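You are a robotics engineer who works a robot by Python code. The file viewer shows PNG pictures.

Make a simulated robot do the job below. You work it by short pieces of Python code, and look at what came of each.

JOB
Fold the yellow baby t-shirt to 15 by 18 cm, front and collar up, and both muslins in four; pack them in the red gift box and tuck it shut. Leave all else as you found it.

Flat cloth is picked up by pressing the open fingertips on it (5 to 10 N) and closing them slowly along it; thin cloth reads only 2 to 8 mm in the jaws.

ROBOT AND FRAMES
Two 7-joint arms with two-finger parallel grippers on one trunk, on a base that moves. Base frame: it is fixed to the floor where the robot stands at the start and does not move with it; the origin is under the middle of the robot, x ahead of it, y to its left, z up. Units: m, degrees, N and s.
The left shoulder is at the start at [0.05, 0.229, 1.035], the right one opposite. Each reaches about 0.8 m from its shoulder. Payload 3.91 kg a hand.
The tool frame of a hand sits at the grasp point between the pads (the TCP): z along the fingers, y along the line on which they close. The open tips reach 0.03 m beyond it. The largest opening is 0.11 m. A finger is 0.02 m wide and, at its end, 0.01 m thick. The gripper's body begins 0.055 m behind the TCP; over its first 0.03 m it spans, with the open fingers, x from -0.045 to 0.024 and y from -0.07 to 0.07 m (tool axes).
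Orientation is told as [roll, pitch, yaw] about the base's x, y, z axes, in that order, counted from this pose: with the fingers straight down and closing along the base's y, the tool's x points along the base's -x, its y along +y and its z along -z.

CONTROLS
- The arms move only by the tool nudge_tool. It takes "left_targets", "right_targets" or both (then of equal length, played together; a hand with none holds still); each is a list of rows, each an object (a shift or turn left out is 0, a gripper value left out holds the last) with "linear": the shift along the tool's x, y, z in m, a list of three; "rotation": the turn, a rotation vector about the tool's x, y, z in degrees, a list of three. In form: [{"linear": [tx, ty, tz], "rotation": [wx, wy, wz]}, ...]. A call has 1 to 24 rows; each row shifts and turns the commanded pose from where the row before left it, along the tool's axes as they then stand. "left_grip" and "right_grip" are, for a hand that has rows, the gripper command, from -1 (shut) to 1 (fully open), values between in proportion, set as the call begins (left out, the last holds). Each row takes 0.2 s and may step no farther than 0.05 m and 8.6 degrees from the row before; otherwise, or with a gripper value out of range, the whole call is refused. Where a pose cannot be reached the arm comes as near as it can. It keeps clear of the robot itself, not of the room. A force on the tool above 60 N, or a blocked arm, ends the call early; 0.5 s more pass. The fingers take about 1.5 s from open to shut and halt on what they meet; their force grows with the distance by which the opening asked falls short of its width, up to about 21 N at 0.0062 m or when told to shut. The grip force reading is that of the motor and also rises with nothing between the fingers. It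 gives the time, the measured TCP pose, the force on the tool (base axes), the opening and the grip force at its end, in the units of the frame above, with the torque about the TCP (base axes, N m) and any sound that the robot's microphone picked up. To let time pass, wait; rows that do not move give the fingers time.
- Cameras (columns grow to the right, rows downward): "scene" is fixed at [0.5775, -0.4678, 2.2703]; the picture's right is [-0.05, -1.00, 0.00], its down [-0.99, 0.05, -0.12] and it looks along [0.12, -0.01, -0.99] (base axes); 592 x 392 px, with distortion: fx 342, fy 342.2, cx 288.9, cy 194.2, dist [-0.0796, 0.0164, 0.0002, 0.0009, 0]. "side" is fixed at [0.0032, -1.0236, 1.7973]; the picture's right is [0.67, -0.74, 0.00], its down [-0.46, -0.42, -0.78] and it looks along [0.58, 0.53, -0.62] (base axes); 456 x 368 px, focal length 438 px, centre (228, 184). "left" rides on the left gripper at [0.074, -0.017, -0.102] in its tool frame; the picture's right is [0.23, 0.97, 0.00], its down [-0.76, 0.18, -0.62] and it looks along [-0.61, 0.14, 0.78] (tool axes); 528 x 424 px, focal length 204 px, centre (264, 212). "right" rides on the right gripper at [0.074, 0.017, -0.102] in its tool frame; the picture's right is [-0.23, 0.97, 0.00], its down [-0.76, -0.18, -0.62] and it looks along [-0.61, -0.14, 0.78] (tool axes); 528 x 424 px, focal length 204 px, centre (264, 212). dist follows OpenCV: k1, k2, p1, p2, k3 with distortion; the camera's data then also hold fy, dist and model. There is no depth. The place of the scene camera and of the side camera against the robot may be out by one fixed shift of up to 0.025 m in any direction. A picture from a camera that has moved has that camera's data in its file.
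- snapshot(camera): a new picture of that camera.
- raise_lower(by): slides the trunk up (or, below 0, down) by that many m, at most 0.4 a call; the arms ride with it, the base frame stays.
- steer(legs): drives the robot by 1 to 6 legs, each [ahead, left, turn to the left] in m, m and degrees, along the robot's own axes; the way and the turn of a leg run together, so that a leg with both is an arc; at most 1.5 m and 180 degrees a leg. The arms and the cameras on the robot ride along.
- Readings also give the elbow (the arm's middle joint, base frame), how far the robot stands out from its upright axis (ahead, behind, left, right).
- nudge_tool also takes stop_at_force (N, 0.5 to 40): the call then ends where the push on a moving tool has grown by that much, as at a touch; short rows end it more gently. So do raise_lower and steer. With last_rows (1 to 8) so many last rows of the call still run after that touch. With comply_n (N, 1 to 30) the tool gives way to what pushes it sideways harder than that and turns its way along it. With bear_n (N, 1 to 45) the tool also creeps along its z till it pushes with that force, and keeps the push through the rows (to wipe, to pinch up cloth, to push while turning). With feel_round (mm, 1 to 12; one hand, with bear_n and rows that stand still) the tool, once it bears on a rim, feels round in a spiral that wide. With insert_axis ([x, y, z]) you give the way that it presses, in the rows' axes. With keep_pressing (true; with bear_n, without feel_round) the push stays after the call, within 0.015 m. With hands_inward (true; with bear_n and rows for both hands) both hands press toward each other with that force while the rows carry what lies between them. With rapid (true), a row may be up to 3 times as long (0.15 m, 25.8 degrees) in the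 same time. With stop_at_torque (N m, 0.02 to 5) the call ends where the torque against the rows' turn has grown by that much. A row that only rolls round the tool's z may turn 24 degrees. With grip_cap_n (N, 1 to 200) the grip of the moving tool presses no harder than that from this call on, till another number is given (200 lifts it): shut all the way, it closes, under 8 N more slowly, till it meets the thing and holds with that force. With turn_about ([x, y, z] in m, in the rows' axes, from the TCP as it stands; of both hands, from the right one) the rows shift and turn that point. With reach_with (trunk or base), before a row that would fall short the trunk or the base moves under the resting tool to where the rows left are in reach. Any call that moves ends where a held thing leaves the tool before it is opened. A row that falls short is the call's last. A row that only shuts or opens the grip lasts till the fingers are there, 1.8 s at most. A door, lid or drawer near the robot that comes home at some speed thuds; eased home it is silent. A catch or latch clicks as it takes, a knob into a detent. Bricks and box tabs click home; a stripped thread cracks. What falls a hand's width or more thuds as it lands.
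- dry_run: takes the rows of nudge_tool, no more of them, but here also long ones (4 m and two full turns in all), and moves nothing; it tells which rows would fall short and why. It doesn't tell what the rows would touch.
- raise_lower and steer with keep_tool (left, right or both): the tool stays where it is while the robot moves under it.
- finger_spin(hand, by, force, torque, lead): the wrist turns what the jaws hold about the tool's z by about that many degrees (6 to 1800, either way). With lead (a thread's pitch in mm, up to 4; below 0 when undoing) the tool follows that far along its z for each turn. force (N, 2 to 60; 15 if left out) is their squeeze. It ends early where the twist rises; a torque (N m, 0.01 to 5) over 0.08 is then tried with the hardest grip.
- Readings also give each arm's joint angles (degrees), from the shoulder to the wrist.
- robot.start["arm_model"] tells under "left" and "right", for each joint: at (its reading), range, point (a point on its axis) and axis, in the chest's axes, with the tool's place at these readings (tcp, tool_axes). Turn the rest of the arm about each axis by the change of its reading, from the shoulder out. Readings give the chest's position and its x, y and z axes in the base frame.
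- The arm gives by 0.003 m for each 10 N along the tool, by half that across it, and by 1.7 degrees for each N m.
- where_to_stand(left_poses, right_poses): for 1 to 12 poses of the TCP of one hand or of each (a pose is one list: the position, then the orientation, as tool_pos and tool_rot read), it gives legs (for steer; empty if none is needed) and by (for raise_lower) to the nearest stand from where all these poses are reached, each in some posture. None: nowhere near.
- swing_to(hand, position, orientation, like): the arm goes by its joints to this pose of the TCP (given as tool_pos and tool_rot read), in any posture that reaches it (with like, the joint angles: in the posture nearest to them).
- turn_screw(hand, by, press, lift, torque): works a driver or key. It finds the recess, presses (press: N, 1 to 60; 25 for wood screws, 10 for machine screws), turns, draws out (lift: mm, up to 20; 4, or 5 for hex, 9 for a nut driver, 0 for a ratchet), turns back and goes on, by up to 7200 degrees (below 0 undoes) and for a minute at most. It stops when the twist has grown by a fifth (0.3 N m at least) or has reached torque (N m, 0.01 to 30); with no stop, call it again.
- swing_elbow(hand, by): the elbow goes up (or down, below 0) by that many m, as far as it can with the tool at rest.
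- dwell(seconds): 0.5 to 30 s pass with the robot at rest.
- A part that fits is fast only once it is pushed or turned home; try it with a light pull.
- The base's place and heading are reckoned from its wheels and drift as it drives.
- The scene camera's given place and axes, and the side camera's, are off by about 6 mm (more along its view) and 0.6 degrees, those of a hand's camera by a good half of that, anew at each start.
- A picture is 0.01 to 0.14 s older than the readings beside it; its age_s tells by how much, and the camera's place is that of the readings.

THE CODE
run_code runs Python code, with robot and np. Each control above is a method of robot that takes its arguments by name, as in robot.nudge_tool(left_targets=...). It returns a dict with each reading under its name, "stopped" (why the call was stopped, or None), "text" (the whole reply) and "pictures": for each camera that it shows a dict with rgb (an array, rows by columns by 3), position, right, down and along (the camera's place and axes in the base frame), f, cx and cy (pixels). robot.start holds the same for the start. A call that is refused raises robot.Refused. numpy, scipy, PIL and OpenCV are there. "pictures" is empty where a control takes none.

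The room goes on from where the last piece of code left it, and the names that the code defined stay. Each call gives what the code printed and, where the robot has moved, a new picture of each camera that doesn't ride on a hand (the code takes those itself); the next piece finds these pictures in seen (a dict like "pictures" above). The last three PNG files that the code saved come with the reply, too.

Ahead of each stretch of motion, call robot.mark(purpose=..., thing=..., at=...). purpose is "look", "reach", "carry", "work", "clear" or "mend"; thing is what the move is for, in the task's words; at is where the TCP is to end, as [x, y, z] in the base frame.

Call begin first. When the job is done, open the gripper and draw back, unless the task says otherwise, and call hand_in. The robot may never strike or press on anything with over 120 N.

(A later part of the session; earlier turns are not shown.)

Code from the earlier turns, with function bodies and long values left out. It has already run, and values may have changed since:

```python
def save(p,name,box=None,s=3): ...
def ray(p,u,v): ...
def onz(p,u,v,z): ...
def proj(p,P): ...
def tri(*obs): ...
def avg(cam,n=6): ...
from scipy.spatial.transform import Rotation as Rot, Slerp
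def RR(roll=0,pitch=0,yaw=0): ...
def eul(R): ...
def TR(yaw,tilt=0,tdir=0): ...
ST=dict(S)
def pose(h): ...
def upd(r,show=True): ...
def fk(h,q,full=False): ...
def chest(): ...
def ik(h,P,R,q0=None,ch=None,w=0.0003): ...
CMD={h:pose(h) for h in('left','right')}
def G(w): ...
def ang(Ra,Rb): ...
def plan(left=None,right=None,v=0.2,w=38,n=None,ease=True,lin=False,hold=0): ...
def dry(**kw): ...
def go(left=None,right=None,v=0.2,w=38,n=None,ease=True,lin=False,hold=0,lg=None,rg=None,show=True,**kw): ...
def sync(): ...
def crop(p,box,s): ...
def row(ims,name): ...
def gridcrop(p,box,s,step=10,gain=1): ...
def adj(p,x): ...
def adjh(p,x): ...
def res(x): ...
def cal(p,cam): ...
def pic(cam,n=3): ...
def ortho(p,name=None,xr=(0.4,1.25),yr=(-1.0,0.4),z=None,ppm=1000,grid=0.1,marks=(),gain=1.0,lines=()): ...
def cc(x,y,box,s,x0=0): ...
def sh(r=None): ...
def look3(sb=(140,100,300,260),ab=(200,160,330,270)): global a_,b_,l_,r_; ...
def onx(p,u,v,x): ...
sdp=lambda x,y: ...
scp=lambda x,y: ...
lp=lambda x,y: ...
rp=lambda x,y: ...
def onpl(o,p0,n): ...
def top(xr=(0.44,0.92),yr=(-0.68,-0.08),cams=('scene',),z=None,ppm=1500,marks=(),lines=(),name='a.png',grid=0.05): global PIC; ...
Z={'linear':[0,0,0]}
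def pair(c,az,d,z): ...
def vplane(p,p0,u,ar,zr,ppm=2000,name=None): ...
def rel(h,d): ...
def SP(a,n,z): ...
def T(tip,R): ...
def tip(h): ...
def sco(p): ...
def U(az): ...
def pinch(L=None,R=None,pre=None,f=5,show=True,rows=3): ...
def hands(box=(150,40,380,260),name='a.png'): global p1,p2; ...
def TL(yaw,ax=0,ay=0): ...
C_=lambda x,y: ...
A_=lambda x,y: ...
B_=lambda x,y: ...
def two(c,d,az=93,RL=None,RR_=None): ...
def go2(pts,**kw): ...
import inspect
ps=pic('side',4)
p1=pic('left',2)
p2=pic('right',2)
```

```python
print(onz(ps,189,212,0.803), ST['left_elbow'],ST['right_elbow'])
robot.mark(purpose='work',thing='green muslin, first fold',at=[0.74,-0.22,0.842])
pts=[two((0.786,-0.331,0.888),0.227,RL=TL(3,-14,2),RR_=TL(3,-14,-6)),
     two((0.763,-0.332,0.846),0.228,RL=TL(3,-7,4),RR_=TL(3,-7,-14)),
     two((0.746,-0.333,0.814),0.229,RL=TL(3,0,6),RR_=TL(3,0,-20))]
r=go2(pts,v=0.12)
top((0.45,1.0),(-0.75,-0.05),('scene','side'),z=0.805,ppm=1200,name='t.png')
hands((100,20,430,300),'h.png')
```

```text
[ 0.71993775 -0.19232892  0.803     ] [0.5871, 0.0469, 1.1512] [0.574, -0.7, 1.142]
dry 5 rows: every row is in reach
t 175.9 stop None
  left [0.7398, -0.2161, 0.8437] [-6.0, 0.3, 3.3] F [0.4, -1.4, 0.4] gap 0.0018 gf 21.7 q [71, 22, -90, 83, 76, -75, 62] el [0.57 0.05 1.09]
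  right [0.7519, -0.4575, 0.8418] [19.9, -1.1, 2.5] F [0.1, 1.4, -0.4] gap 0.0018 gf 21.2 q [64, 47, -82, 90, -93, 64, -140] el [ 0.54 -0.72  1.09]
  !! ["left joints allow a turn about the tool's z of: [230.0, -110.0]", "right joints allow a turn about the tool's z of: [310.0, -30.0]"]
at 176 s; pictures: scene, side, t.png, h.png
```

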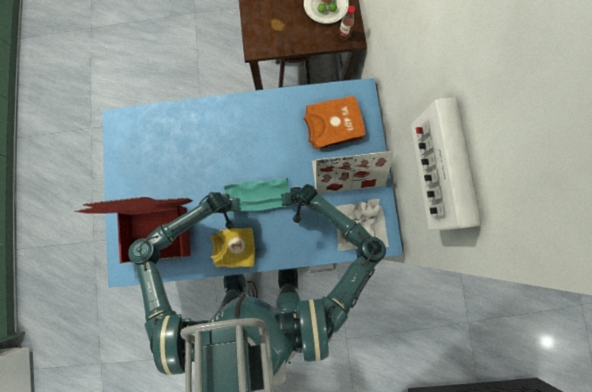

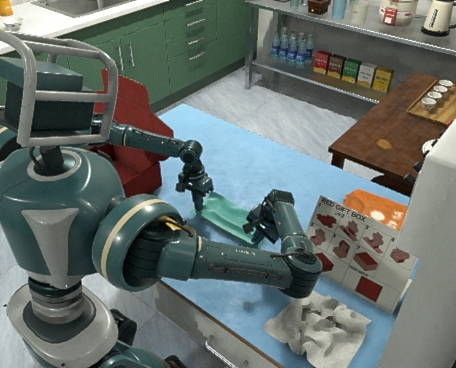

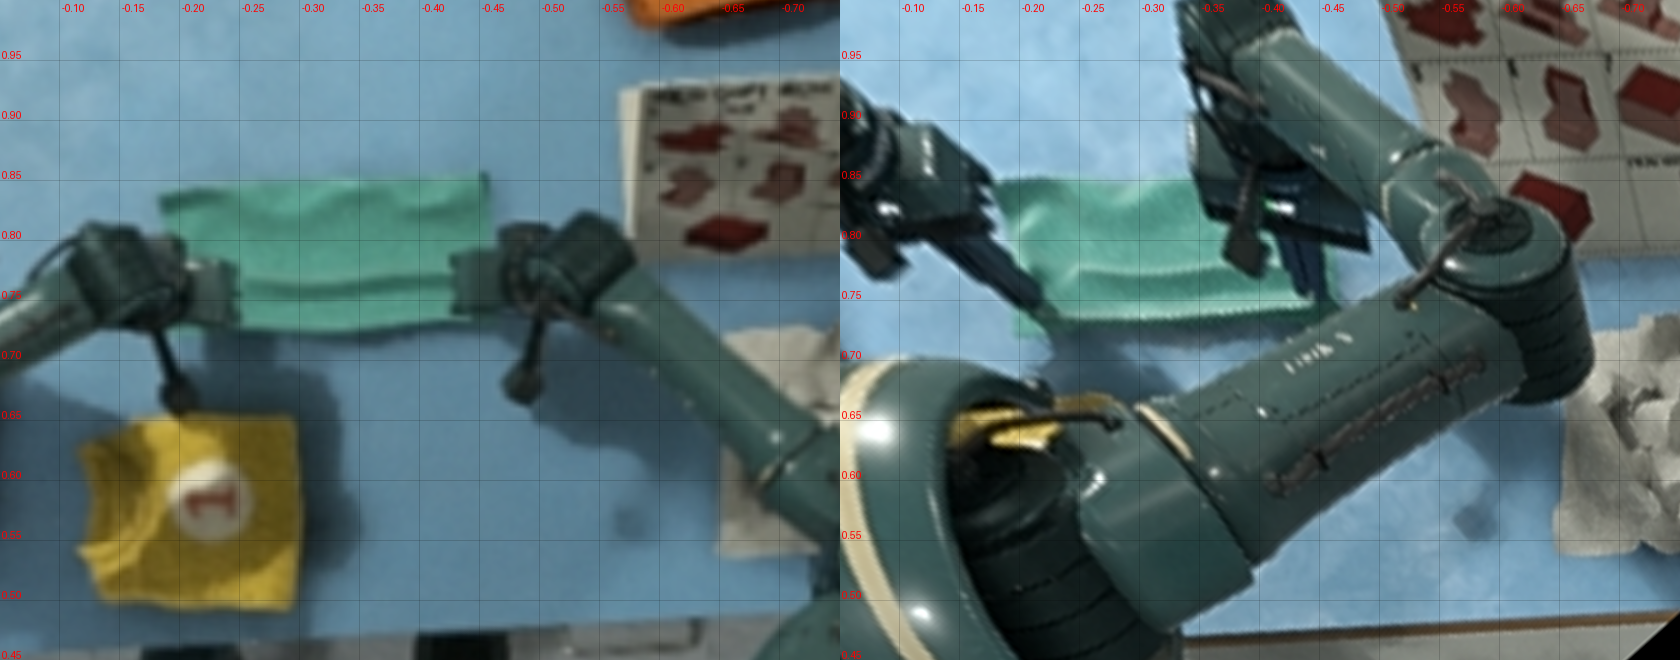

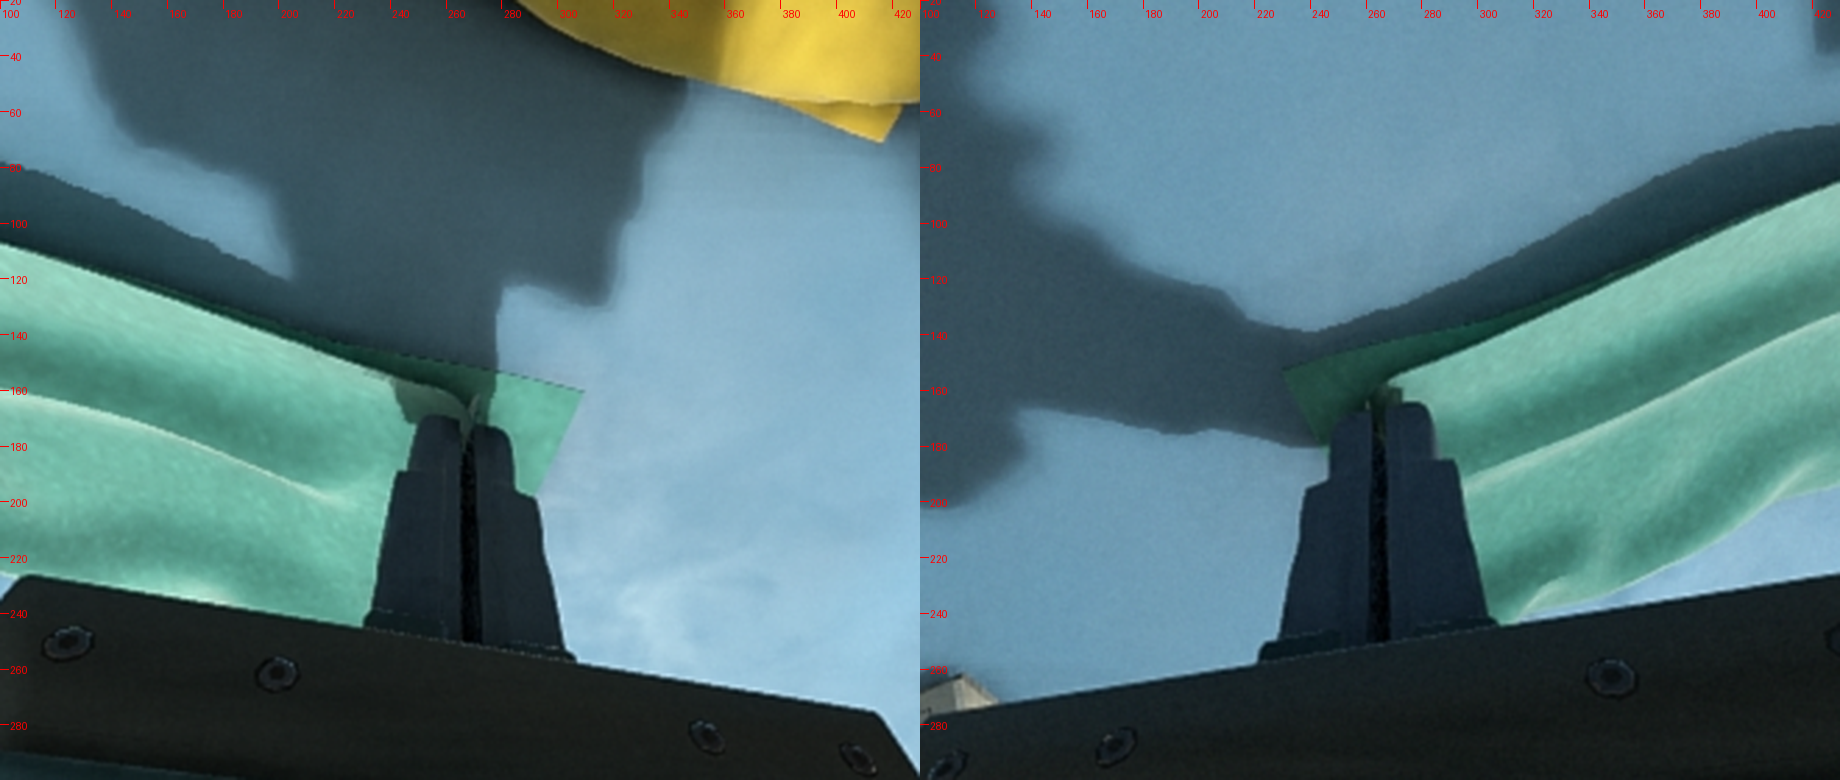

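```python
print('BL',onz(p1,309,160,0.803),'BR',onz(p2,230,152,0.803))
print('bottom edge',onz(p1,200,137,0.803),onz(p2,300,131,0.803))
print('tips',tip('left'),tip('right'))
for (a,b) in [((200,139),None)]:pass
print('top edge L',[onz(p1,u,v,0.815).round(3) for u,v in[(268,164),(240,155),(200,140),(100,107)]])
print('top edge R',[onz(p2,u,v,0.815).round(3) for u,v in[(266,157),(300,141),(360,115),(428,85)]])
print('bottom edge L',[onz(p1,u,v,0.803).round(3) for u,v in[(280,153),(240,145),(200,136)]])
print('bottom edge R',[onz(p2,u,v,0.803).round(3) for u,v in[(260,144),(300,134),(330,126)]])
```

```text
BL [ 0.72033586 -0.19050677  0.803     ] BR [ 0.73103434 -0.46880803  0.803     ]
bottom edge [ 0.72984161 -0.27130541  0.803     ] [ 0.73186391 -0.41692366  0.803     ]
tips [ 0.73982455 -0.21923965  0.81386475] [ 0.7519956  -0.44727471  0.81359655]
top edge L [array([ 0.728, -0.219,  0.815]), array([ 0.728, -0.239,  0.815]), array([ 0.727, -0.267,  0.815]), array([ 0.727, -0.333,  0.815])]
top edge R [array([ 0.737, -0.448,  0.815]), array([ 0.734, -0.423,  0.815]), array([ 0.729, -0.377,  0.815]), array([ 0.724, -0.321,  0.815])]
bottom edge L [array([ 0.722, -0.212,  0.803]), array([ 0.726, -0.242,  0.803]), array([ 0.729, -0.271,  0.803])]
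bottom edge R [array([ 0.732, -0.447,  0.803]), array([ 0.734, -0.417,  0.803]), array([ 0.735, -0.393,  0.803])]
at 176 s; pictures: none, as the robot has not moved
```

```python
robot.mark(purpose='clear',thing='green muslin',at=[0.738,-0.205,0.838])
L1=T((0.738,-0.218,0.808),TL(3,0,4));R1=T((0.750,-0.448,0.808),TL(3,0,-14))
r=go(left=[L1],right=[R1],n=1,show=False)
L2=T((0.737,-0.205,0.808),TL(3,0,0));R2=T((0.751,-0.461,0.809),TL(3,0,-6))
r=go(left=[L2],right=[R2],n=4,hold=1,lg=0.03,rg=0.03)
hands((150,80,380,260),'h.png')
```

```text
t 177.8 stop None
  left [0.7373, -0.2047, 0.8382] [-0.1, 0.2, 2.7] F [0.0, 0.0, 0.0] gap 0.0299 gf 0.1 q [72, 21, -93, 82, 74, -79, 63] el [0.58 0.04 1.09]
  right [0.7509, -0.4649, 0.8388] [5.9, -0.5, 3.0] F [0.3, -0.3, -0.4] gap 0.0295 gf 0.1 q [68, 42, -88, 91, -103, 73, -131] el [ 0.56 -0.7   1.1 ]
  !! ["left joints allow a turn about the tool's z of: [230.0, -110.0]", "right joints allow a turn about the tool's z of: [310.0, -40.0]"]
at 178 s; pictures: scene, side, h.png
```

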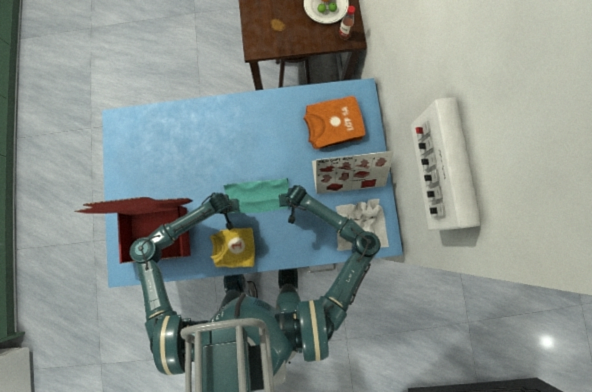

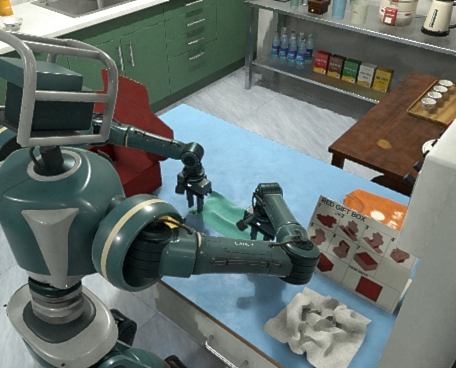

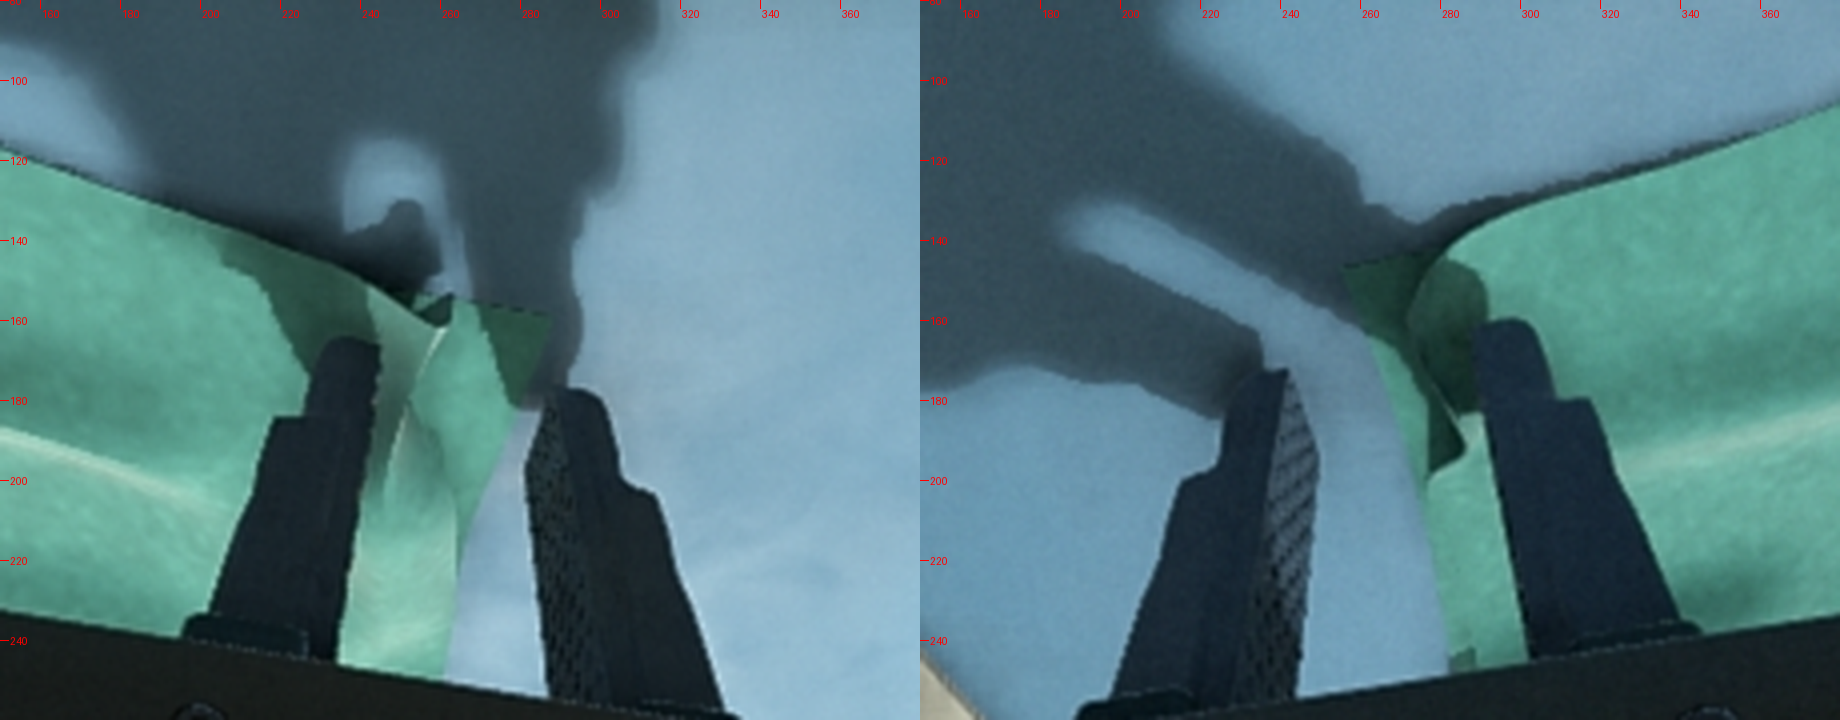

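```python
robot.mark(purpose='reach',thing='green muslin',at=[0.785,-0.326,0.90])
a=dict(left=[T((0.736,-0.190,0.8075),TL(3,0,-3)),T((0.733,-0.176,0.812),TL(3,0,-5)),T((0.70,-0.18,0.87),TL(3,-3,-3)),T((0.63,-0.19,0.92),TL(3,-8,5))],
       right=[T((0.751,-0.464,0.825),TL(3,0,-5)),T((0.757,-0.45,0.85),TL(3,0,-3)),T((0.772,-0.39,0.88),TL(3,0,0)),T((0.784,-0.330,0.875),TL(3,0,0))])
d=dry(**a)
if 'every row' in d['text']:
    r=go(**a,v=0.10,rg=0.04)
    top((0.66,0.92),(-0.52,-0.14),('scene','right'),z=0.805,ppm=2400,name='t.png')
    hands((0,0,528,300),'h.png')
```

```text
dry 7 rows: every row is in reach
t 180.6 stop None
  left [0.6255, -0.1874, 0.9501] [-5.2, -7.6, 3.5] F [-0.2, 0.1, 0.3] gap 0.0299 gf 0.1 q [79, 38, -88, 124, 73, -85, 86] el [0.54 0.12 1.14]
  right [0.783, -0.3294, 0.9052] [0.1, -0.1, 3.1] F [0.0, -0.1, -0.2] gap 0.0396 gf 0.1 q [77, 18, -87, 76, -101, 86, -122] el [ 0.62 -0.58  1.12]
  !! ["left joints allow a turn about the tool's z of: [260.0, -90.0]", "right joints allow a turn about the tool's z of: [300.0, -50.0]"]
at 181 s; pictures: scene, side, t.png, h.png
```

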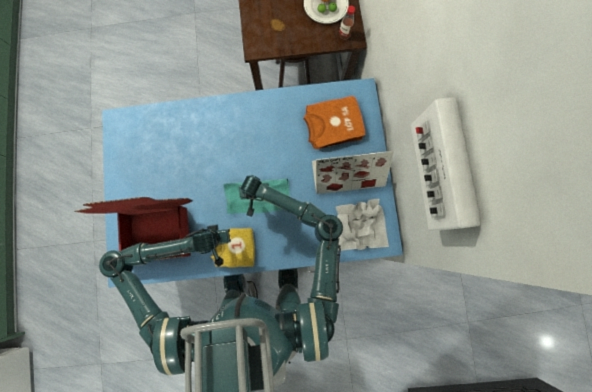

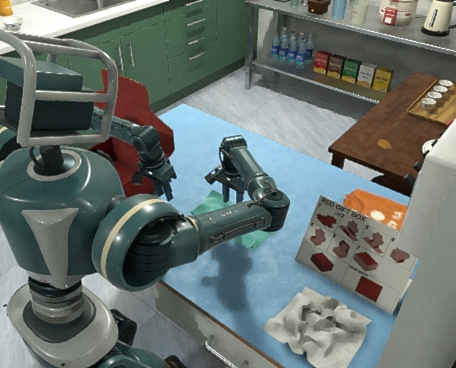

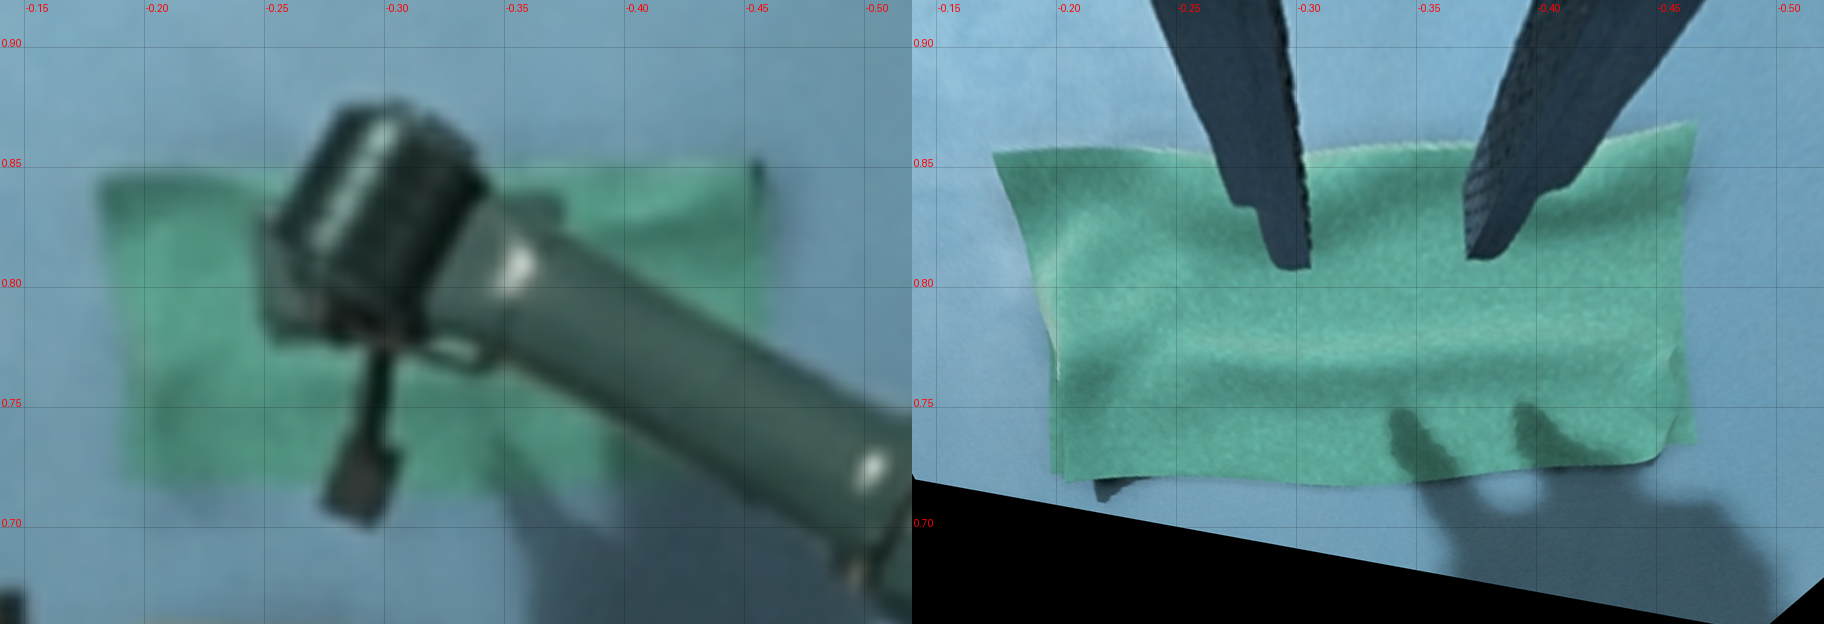

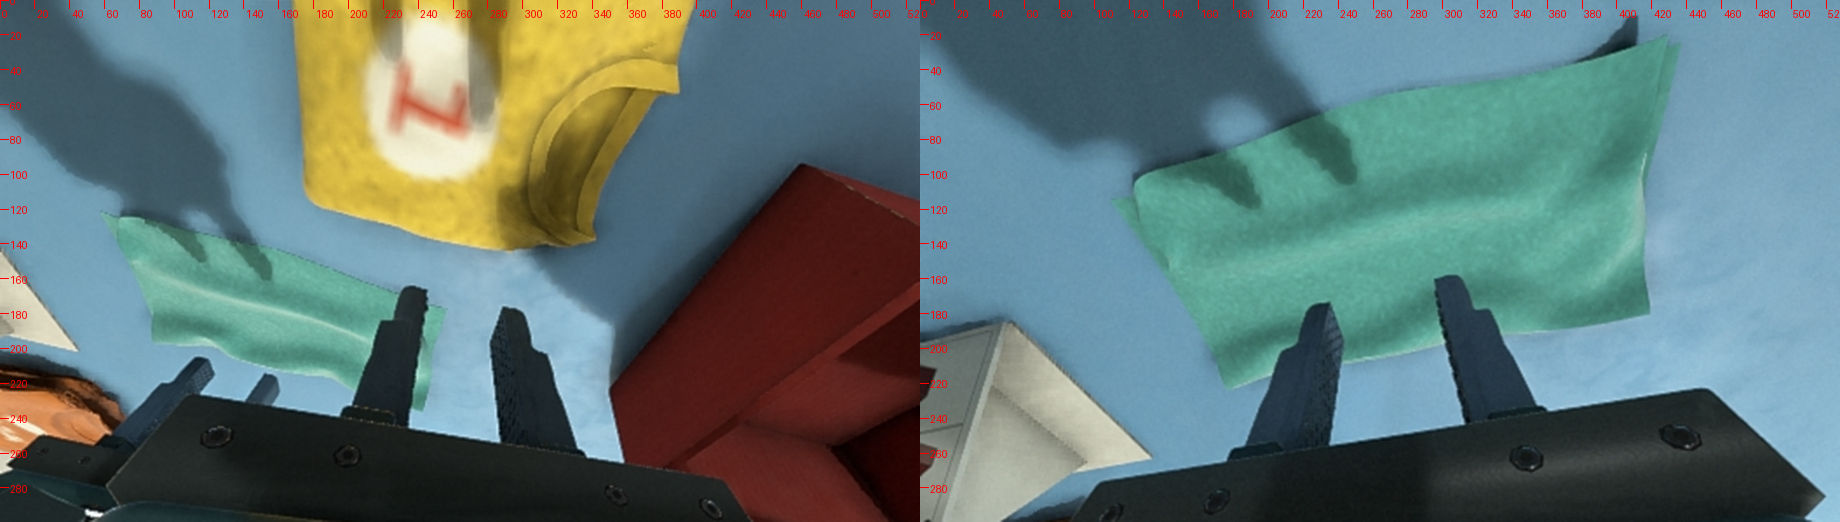

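```python
robot.mark(purpose='reach',thing='green muslin',at=[0.789,-0.327,0.834])
r=go(right=[T((0.789,-0.3265,0.807),TL(3,0,0))],v=0.09,show=False)
r=pinch(R=np.zeros(3),f=7)
print(tip('right'))
hands((0,0,528,300),'h.png')
```

```text
t 188.9 stop None
  left [0.6254, -0.1874, 0.95] [-5.2, -7.6, 3.5] F [-0.1, 0.1, 0.3] gap 0.0299 gf 0.0 q [79, 38, -88, 124, 73, -86, 86] el [0.54 0.12 1.14]
  right [0.7899, -0.3262, 0.831] [-0.1, -0.2, 3.3] F [0.1, 0.5, 6.9] gap 0.0022 gf 7.1 q [71, 14, -90, 66, -105, 78, -126] el [ 0.61 -0.56  1.09]
  !! ["right joints allow a turn about the tool's z of: [320.0, -40.0]"]
[ 0.79000756 -0.32624624  0.80100023]
at 189 s; pictures: scene, side, h.png
```

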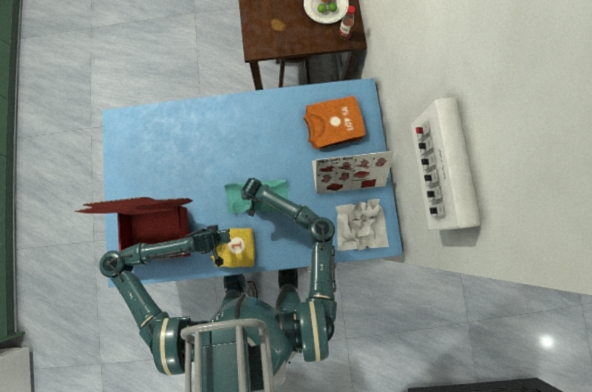

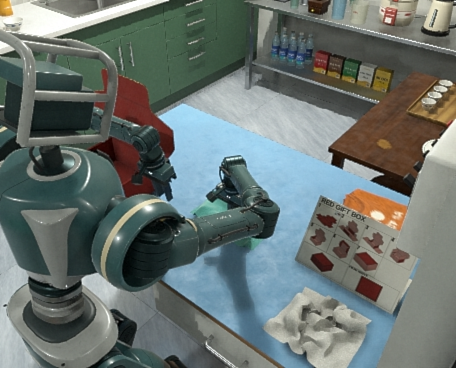

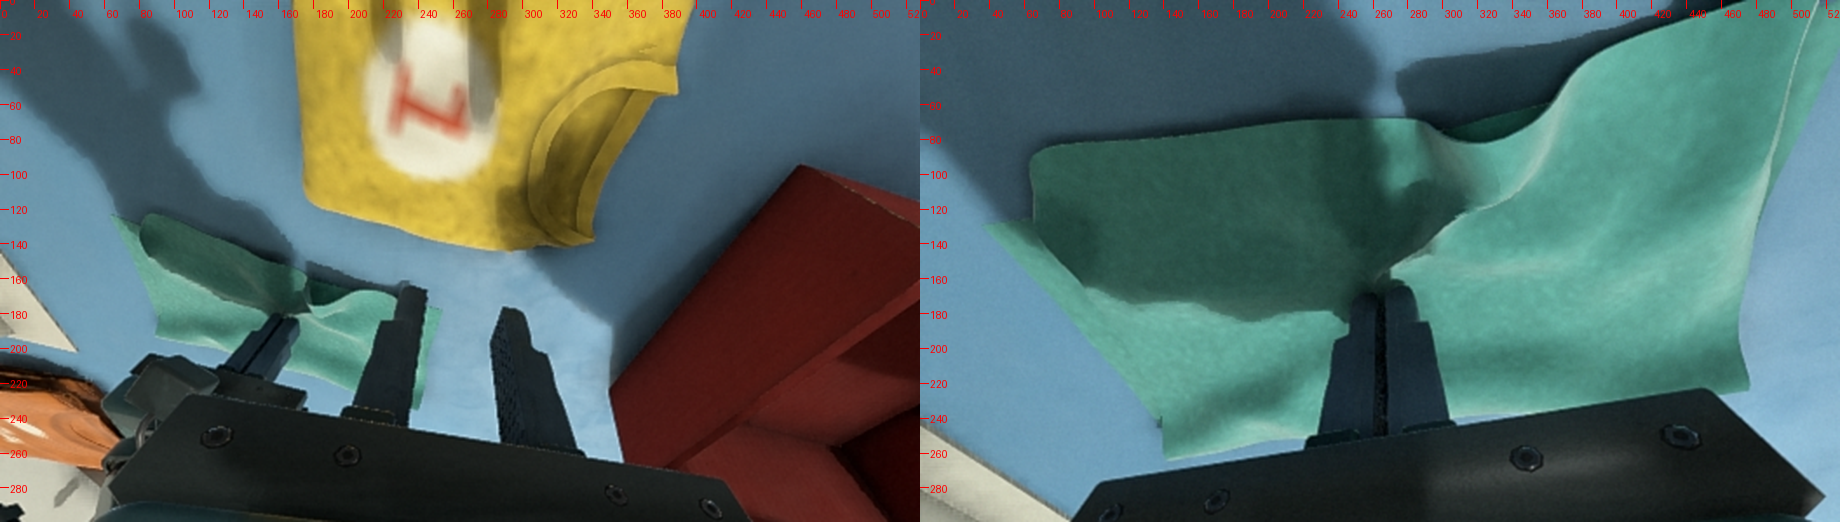

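```python
robot.mark(purpose='mend',thing='green muslin',at=[0.79,-0.326,0.832])
r=upd(robot.nudge_tool(right_targets=[Z]*4,right_grip=G(0.044),bear_n=5));sync()
hands((0,0,528,300),'h.png')
```

```text
t 190.5 stop None
  left [0.6255, -0.1874, 0.95] [-5.2, -7.5, 3.5] F [-0.1, 0.1, 0.2] gap 0.0299 gf 0.0 q [79, 38, -88, 124, 73, -86, 86] el [0.54 0.12 1.14]
  right [0.7896, -0.3257, 0.8311] [-0.1, -0.1, 3.1] F [0.0, 1.4, 5.2] gap 0.0432 gf 0.0 q [71, 14, -90, 66, -105, 78, -126] el [ 0.61 -0.56  1.09]
  !! ["right joints allow a turn about the tool's z of: [320.0, -40.0]"]
at 191 s; pictures: scene, side, h.png
```

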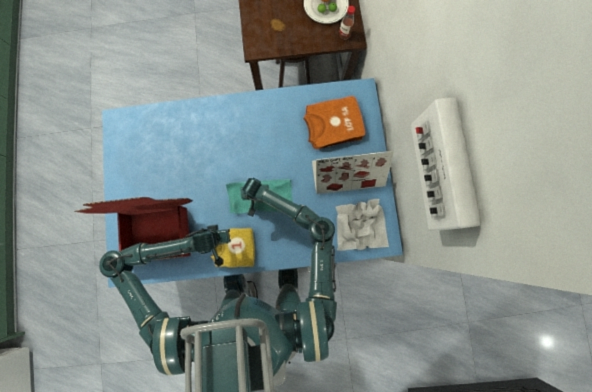

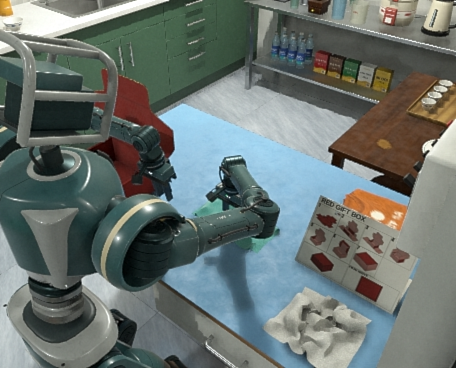

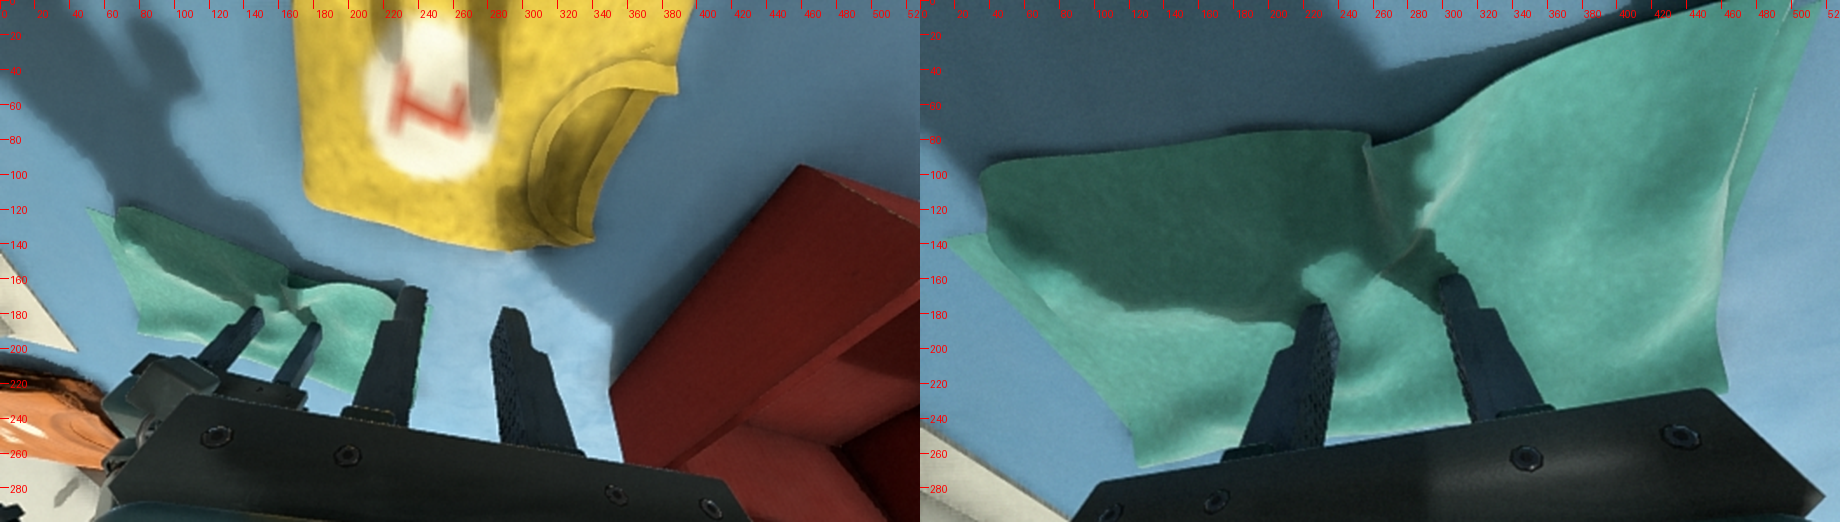

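```python
robot.mark(purpose='reach',thing='green muslin',at=[0.785,-0.47,0.875])
a=dict(right=[T((0.79,-0.328,0.825),TL(3,0,0)),T((0.789,-0.37,0.865),TL(3,0,0)),T((0.787,-0.45,0.865),TL(3,0,0))])
d=dry(**a)
if 'every row' in d['text']:
    r=go(**a,v=0.12,rg=0.05)
    top((0.66,0.92),(-0.54,-0.16),('scene','right'),z=0.805,ppm=2400,name='t.png')
    hands((0,0,528,300),'h.png')
```

```text
dry 6 rows: every row is in reach
t 192.6 stop None
  left [0.6258, -0.1873, 0.9498] [-5.2, -7.5, 3.5] F [0.0, 0.0, 0.3] gap 0.0299 gf 0.0 q [79, 38, -88, 124, 73, -86, 86] el [0.54 0.12 1.14]
  right [0.787, -0.4516, 0.8922] [0.2, 0.4, 3.0] F [0.0, 0.0, 0.0] gap 0.05 gf 0.0 q [76, 36, -87, 83, -100, 83, -132] el [ 0.59 -0.67  1.12]
  !! ["right joints allow a turn about the tool's z of: [310.0, -40.0]"]
at 193 s; pictures: scene, side, t.png, h.png
```

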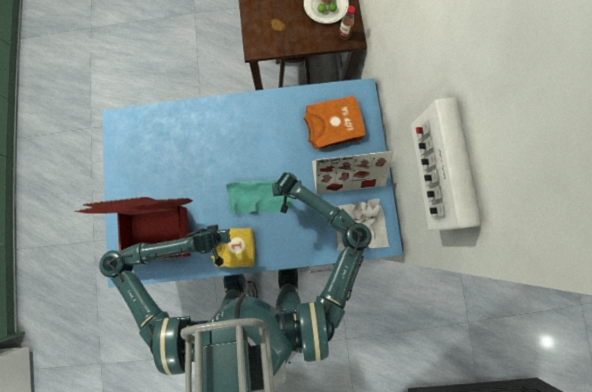

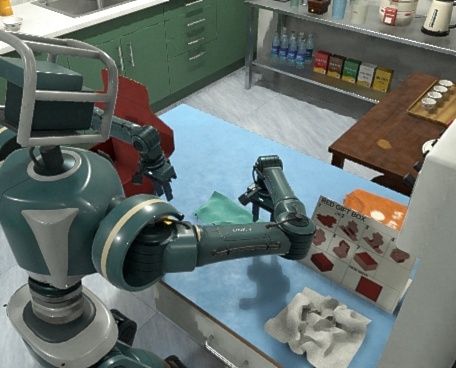

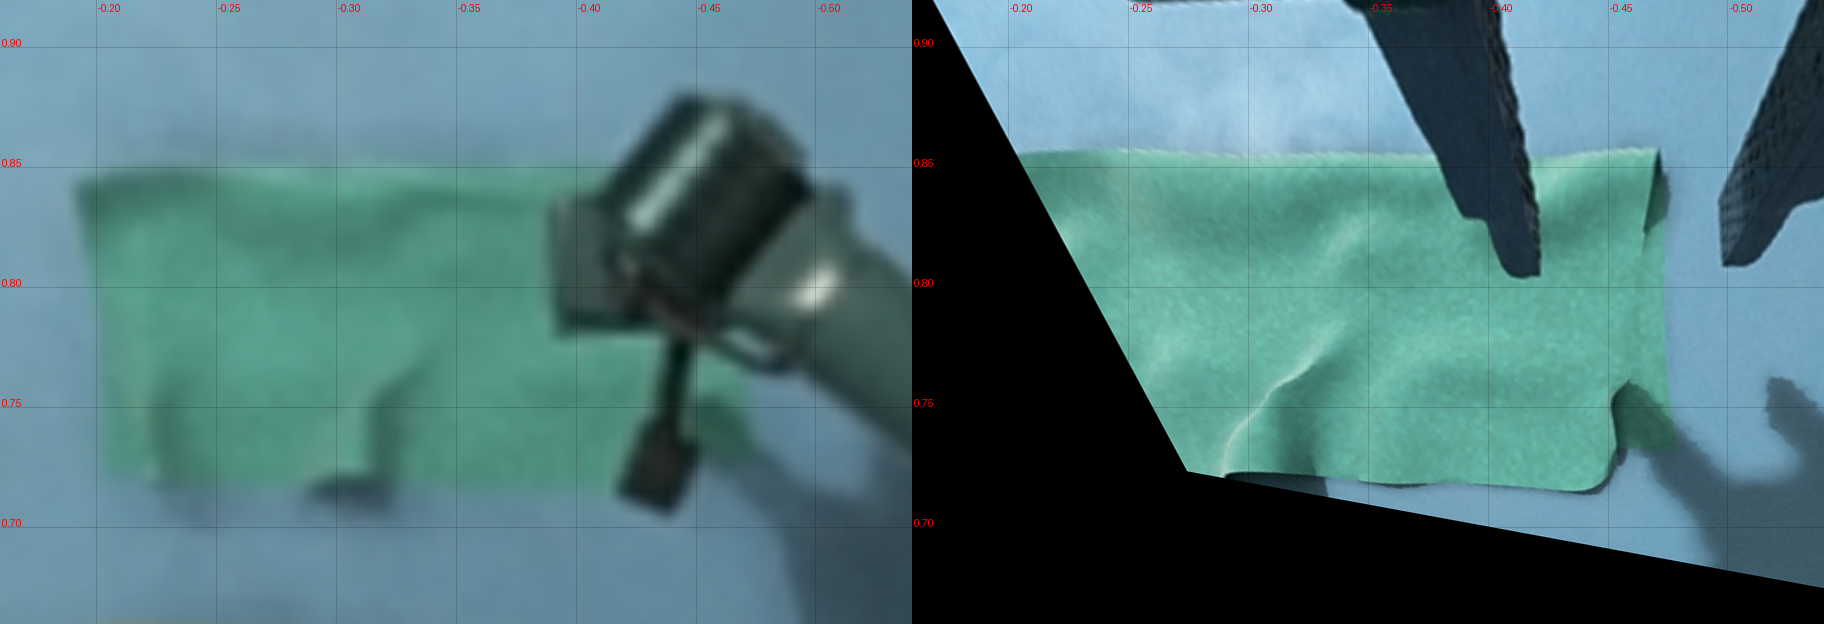

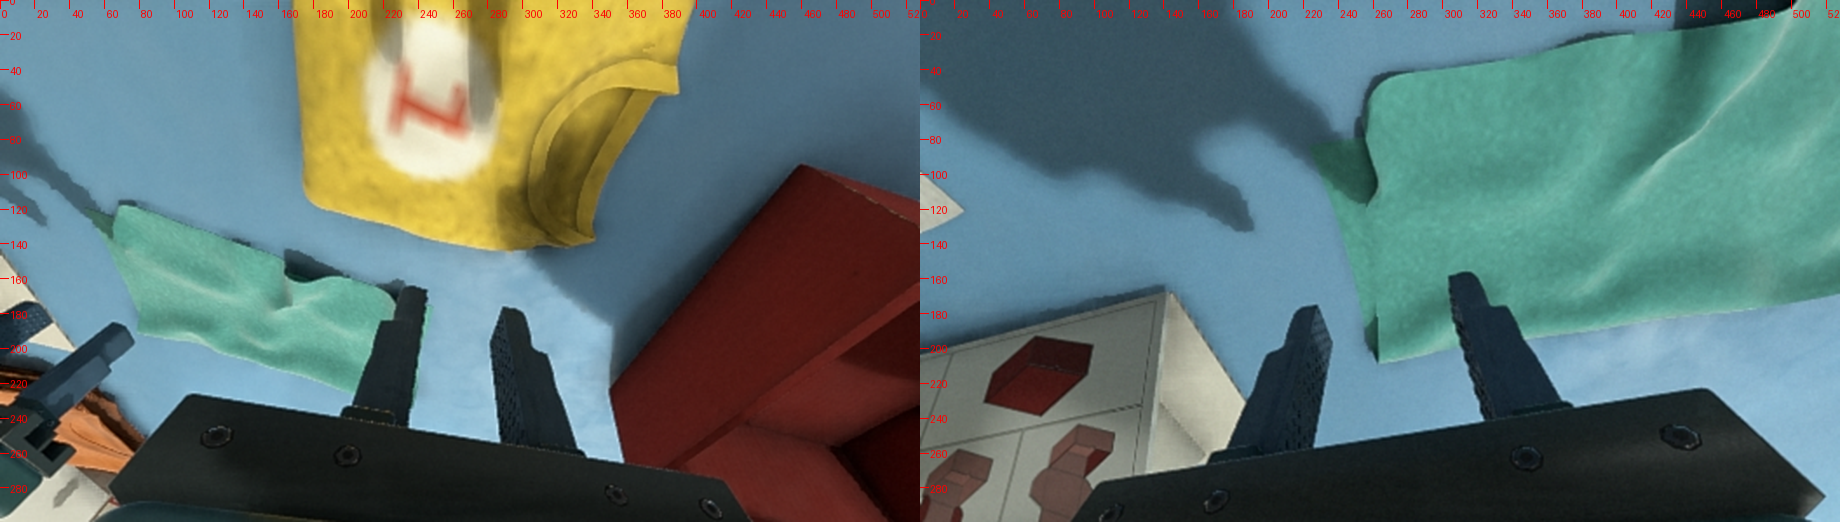

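```python
r=go(right=[T((0.783,-0.4635,0.806),TL(3,0,0))],v=0.08,rg=0.039,show=False)
pa=pic('right',2)
r=pinch(R=U(93)*0.011,f=6)
pb=pic('right',2);pl=pic('left',2)
print(tip('right'))
row([gridcrop(pa,(170,40,400,270),3,20,1.2),gridcrop(pb,(170,40,400,270),3,20,1.2),gridcrop(pl,(20,100,130,220),5,20,1.2)],'h.png')
```

```text
t 196.0 stop None
  left [0.6255, -0.1874, 0.95] [-5.2, -7.6, 3.5] F [0.1, 0.0, 0.3] gap 0.0299 gf 0.1 q [79, 38, -88, 124, 73, -85, 86] el [0.54 0.12 1.14]
  right [0.783, -0.4526, 0.8313] [-0.1, -0.1, 3.1] F [-0.4, -0.2, 6.5] gap 0.0 gf 16.4 q [70, 34, -90, 80, -104, 77, -132] el [ 0.58 -0.66  1.1 ]
  !! ["right joints allow a turn about the tool's z of: [330.0, -40.0]"]
[ 0.78305511 -0.45264945  0.80130009]
at 196 s; pictures: scene, side, h.png
```

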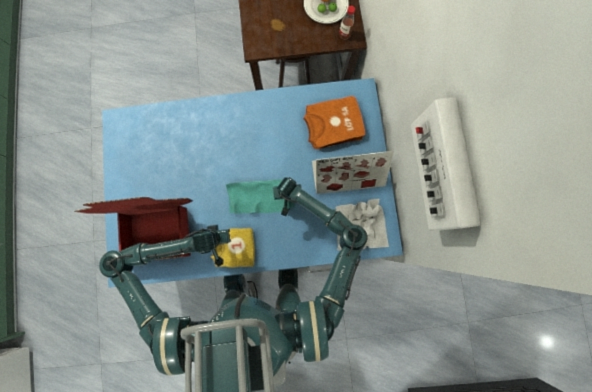

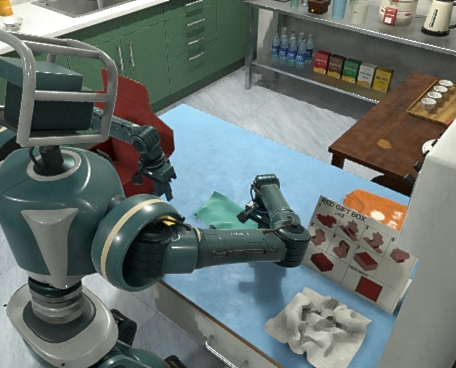

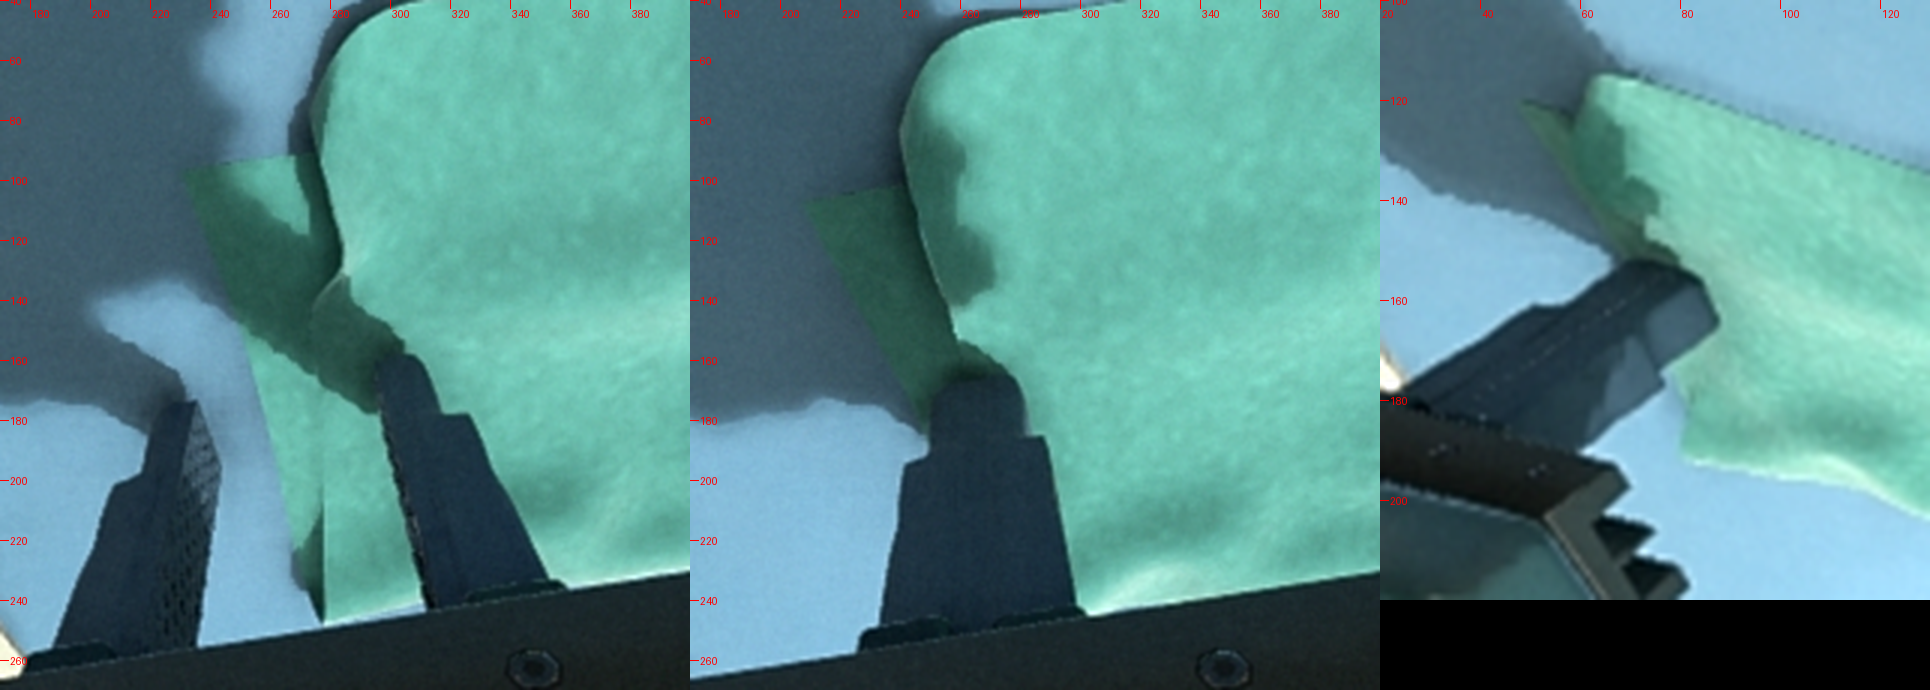

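```python
robot.mark(purpose='mend',thing='green muslin',at=[0.783,-0.462,0.832])
m0=None
go(right=[T((0.783,-0.456,0.810),TL(3,0,-2))],n=1,show=False)
r=go(right=[T((0.783,-0.4605,0.809),TL(3,0,-5))],n=2,hold=1,rg=0.041,show=False)
m0=np.array(ST['right_moment']);f0=np.array(ST['right_ft_force'])
r=upd(robot.nudge_tool(right_targets=[rel('right',[0,0,-0.004])]+[Z]*3,bear_n=10));sync()
print('moment',np.array(ST['right_moment'])-m0,np.array(ST['right_ft_force'])-f0,tip('right'))
pa=pic('right',2);row([gridcrop(pa,(170,40,400,270),4,20,1.2)],'h.png')
```

```text
t 198.5 stop None
  left [0.625, -0.1873, 0.95] [-5.2, -7.6, 3.5] F [-0.1, 0.0, 0.2] gap 0.0299 gf 0.0 q [79, 38, -88, 124, 73, -85, 86] el [0.54 0.12 1.14]
  right [0.7839, -0.4623, 0.8318] [4.6, -0.1, 2.5] F [-2.6, -0.8, 11.3] gap 0.041 gf 0.0 q [69, 37, -88, 80, -102, 74, -136] el [ 0.57 -0.68  1.09]
  !! ["right joints allow a turn about the tool's z of: [310.0, -30.0]"]
moment [-0.32  0.14 -0.03] [-2.8 -1.  11.6] [ 0.78384719 -0.45989405  0.80189668]
at 199 s; pictures: scene, side, h.png
```

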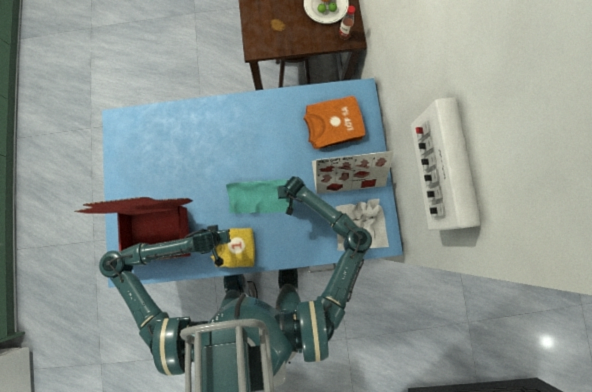

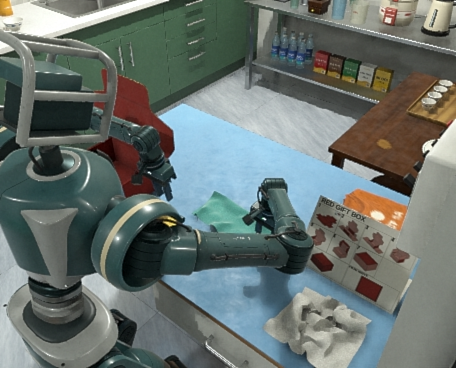

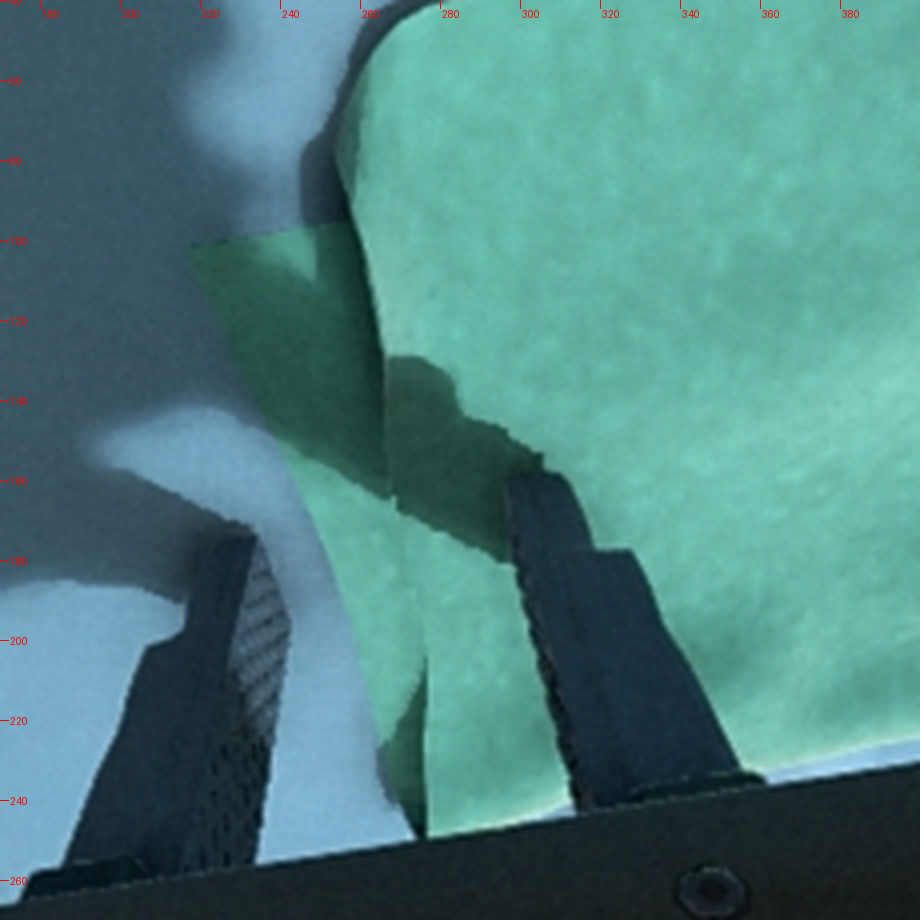

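```python
def rowto(h,P,R,P0=None,R0=None):
    if P0 is None: P0,R0=CMD[h]
    return {'linear':list(map(float,R0.T@(np.array(P)-P0))),'rotation':list(map(float,np.degrees(Rot.from_matrix(R0.T@R).as_rotvec())))}
def roll_row(h,deg,shift=(0,0,0),az=3):
    P0,R0=CMD[h];R=Rot.from_rotvec(U(az)*np.radians(deg)).as_matrix()@R0
    t=P0+R0[:,2]*0.03+np.array(shift);return rowto(h,t-R[:,2]*0.03,R)
def load(h,m0,f0):
    m=np.array(ST[h+'_moment'])-m0;f=np.array(ST[h+'_ft_force'])-f0;z=pose(h)[1][:,2]*0.03
    ry=(m[0]+z[2]*f[1])/f[2];rx=(z[2]*f[0]-m[1])/f[2]
    return np.round([rx-z[0],ry-z[1]],4),f.round(1)
r=upd(robot.nudge_tool(right_targets=[roll_row('right',-2.6,(0,0,-0.001))]+[Z]*2,bear_n=10),False);sync()
print(ST['right_tool_rot'],load('right',m0,f0),tip('right'))
r=upd(robot.nudge_tool(right_targets=[roll_row('right',0.8,U(93)*0.008)]+[Z]*2,right_grip=G(0.021),bear_n=10));sync()
print(ST['right_tool_rot'],load('right',m0,f0),tip('right'))
pa=pic('right',2);row([gridcrop(pa,(170,40,400,270),4,20,1.2)],'h.png')
```

```text
[2.2, -0.2, 2.4] (array([-0.0051, -0.029 ]), array([-0.1, -0.7,  9.3])) [ 0.78405633 -0.46004499  0.8005223 ]
t 200.2 stop None
  left [0.6253, -0.1874, 0.9502] [-5.2, -7.6, 3.5] F [0.1, 0.2, 0.2] gap 0.0299 gf 0.0 q [79, 38, -88, 124, 73, -86, 86] el [0.54 0.12 1.14]
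  right [0.7837, -0.4549, 0.8303] [2.9, -0.1, 2.8] F [-0.7, -3.0, 10.7] gap 0.0216 gf 0.9 q [70, 35, -88, 80, -103, 75, -134] el [ 0.58 -0.67  1.09]
  !! ["right joints allow a turn about the tool's z of: [330.0, -30.0]"]
[2.9, -0.1, 2.8] (array([-0.0021, -0.0083]), array([-0.9, -3.2, 11. ])) [ 0.78367809 -0.45338147  0.80033846]
at 200 s; pictures: scene, side, h.png
```

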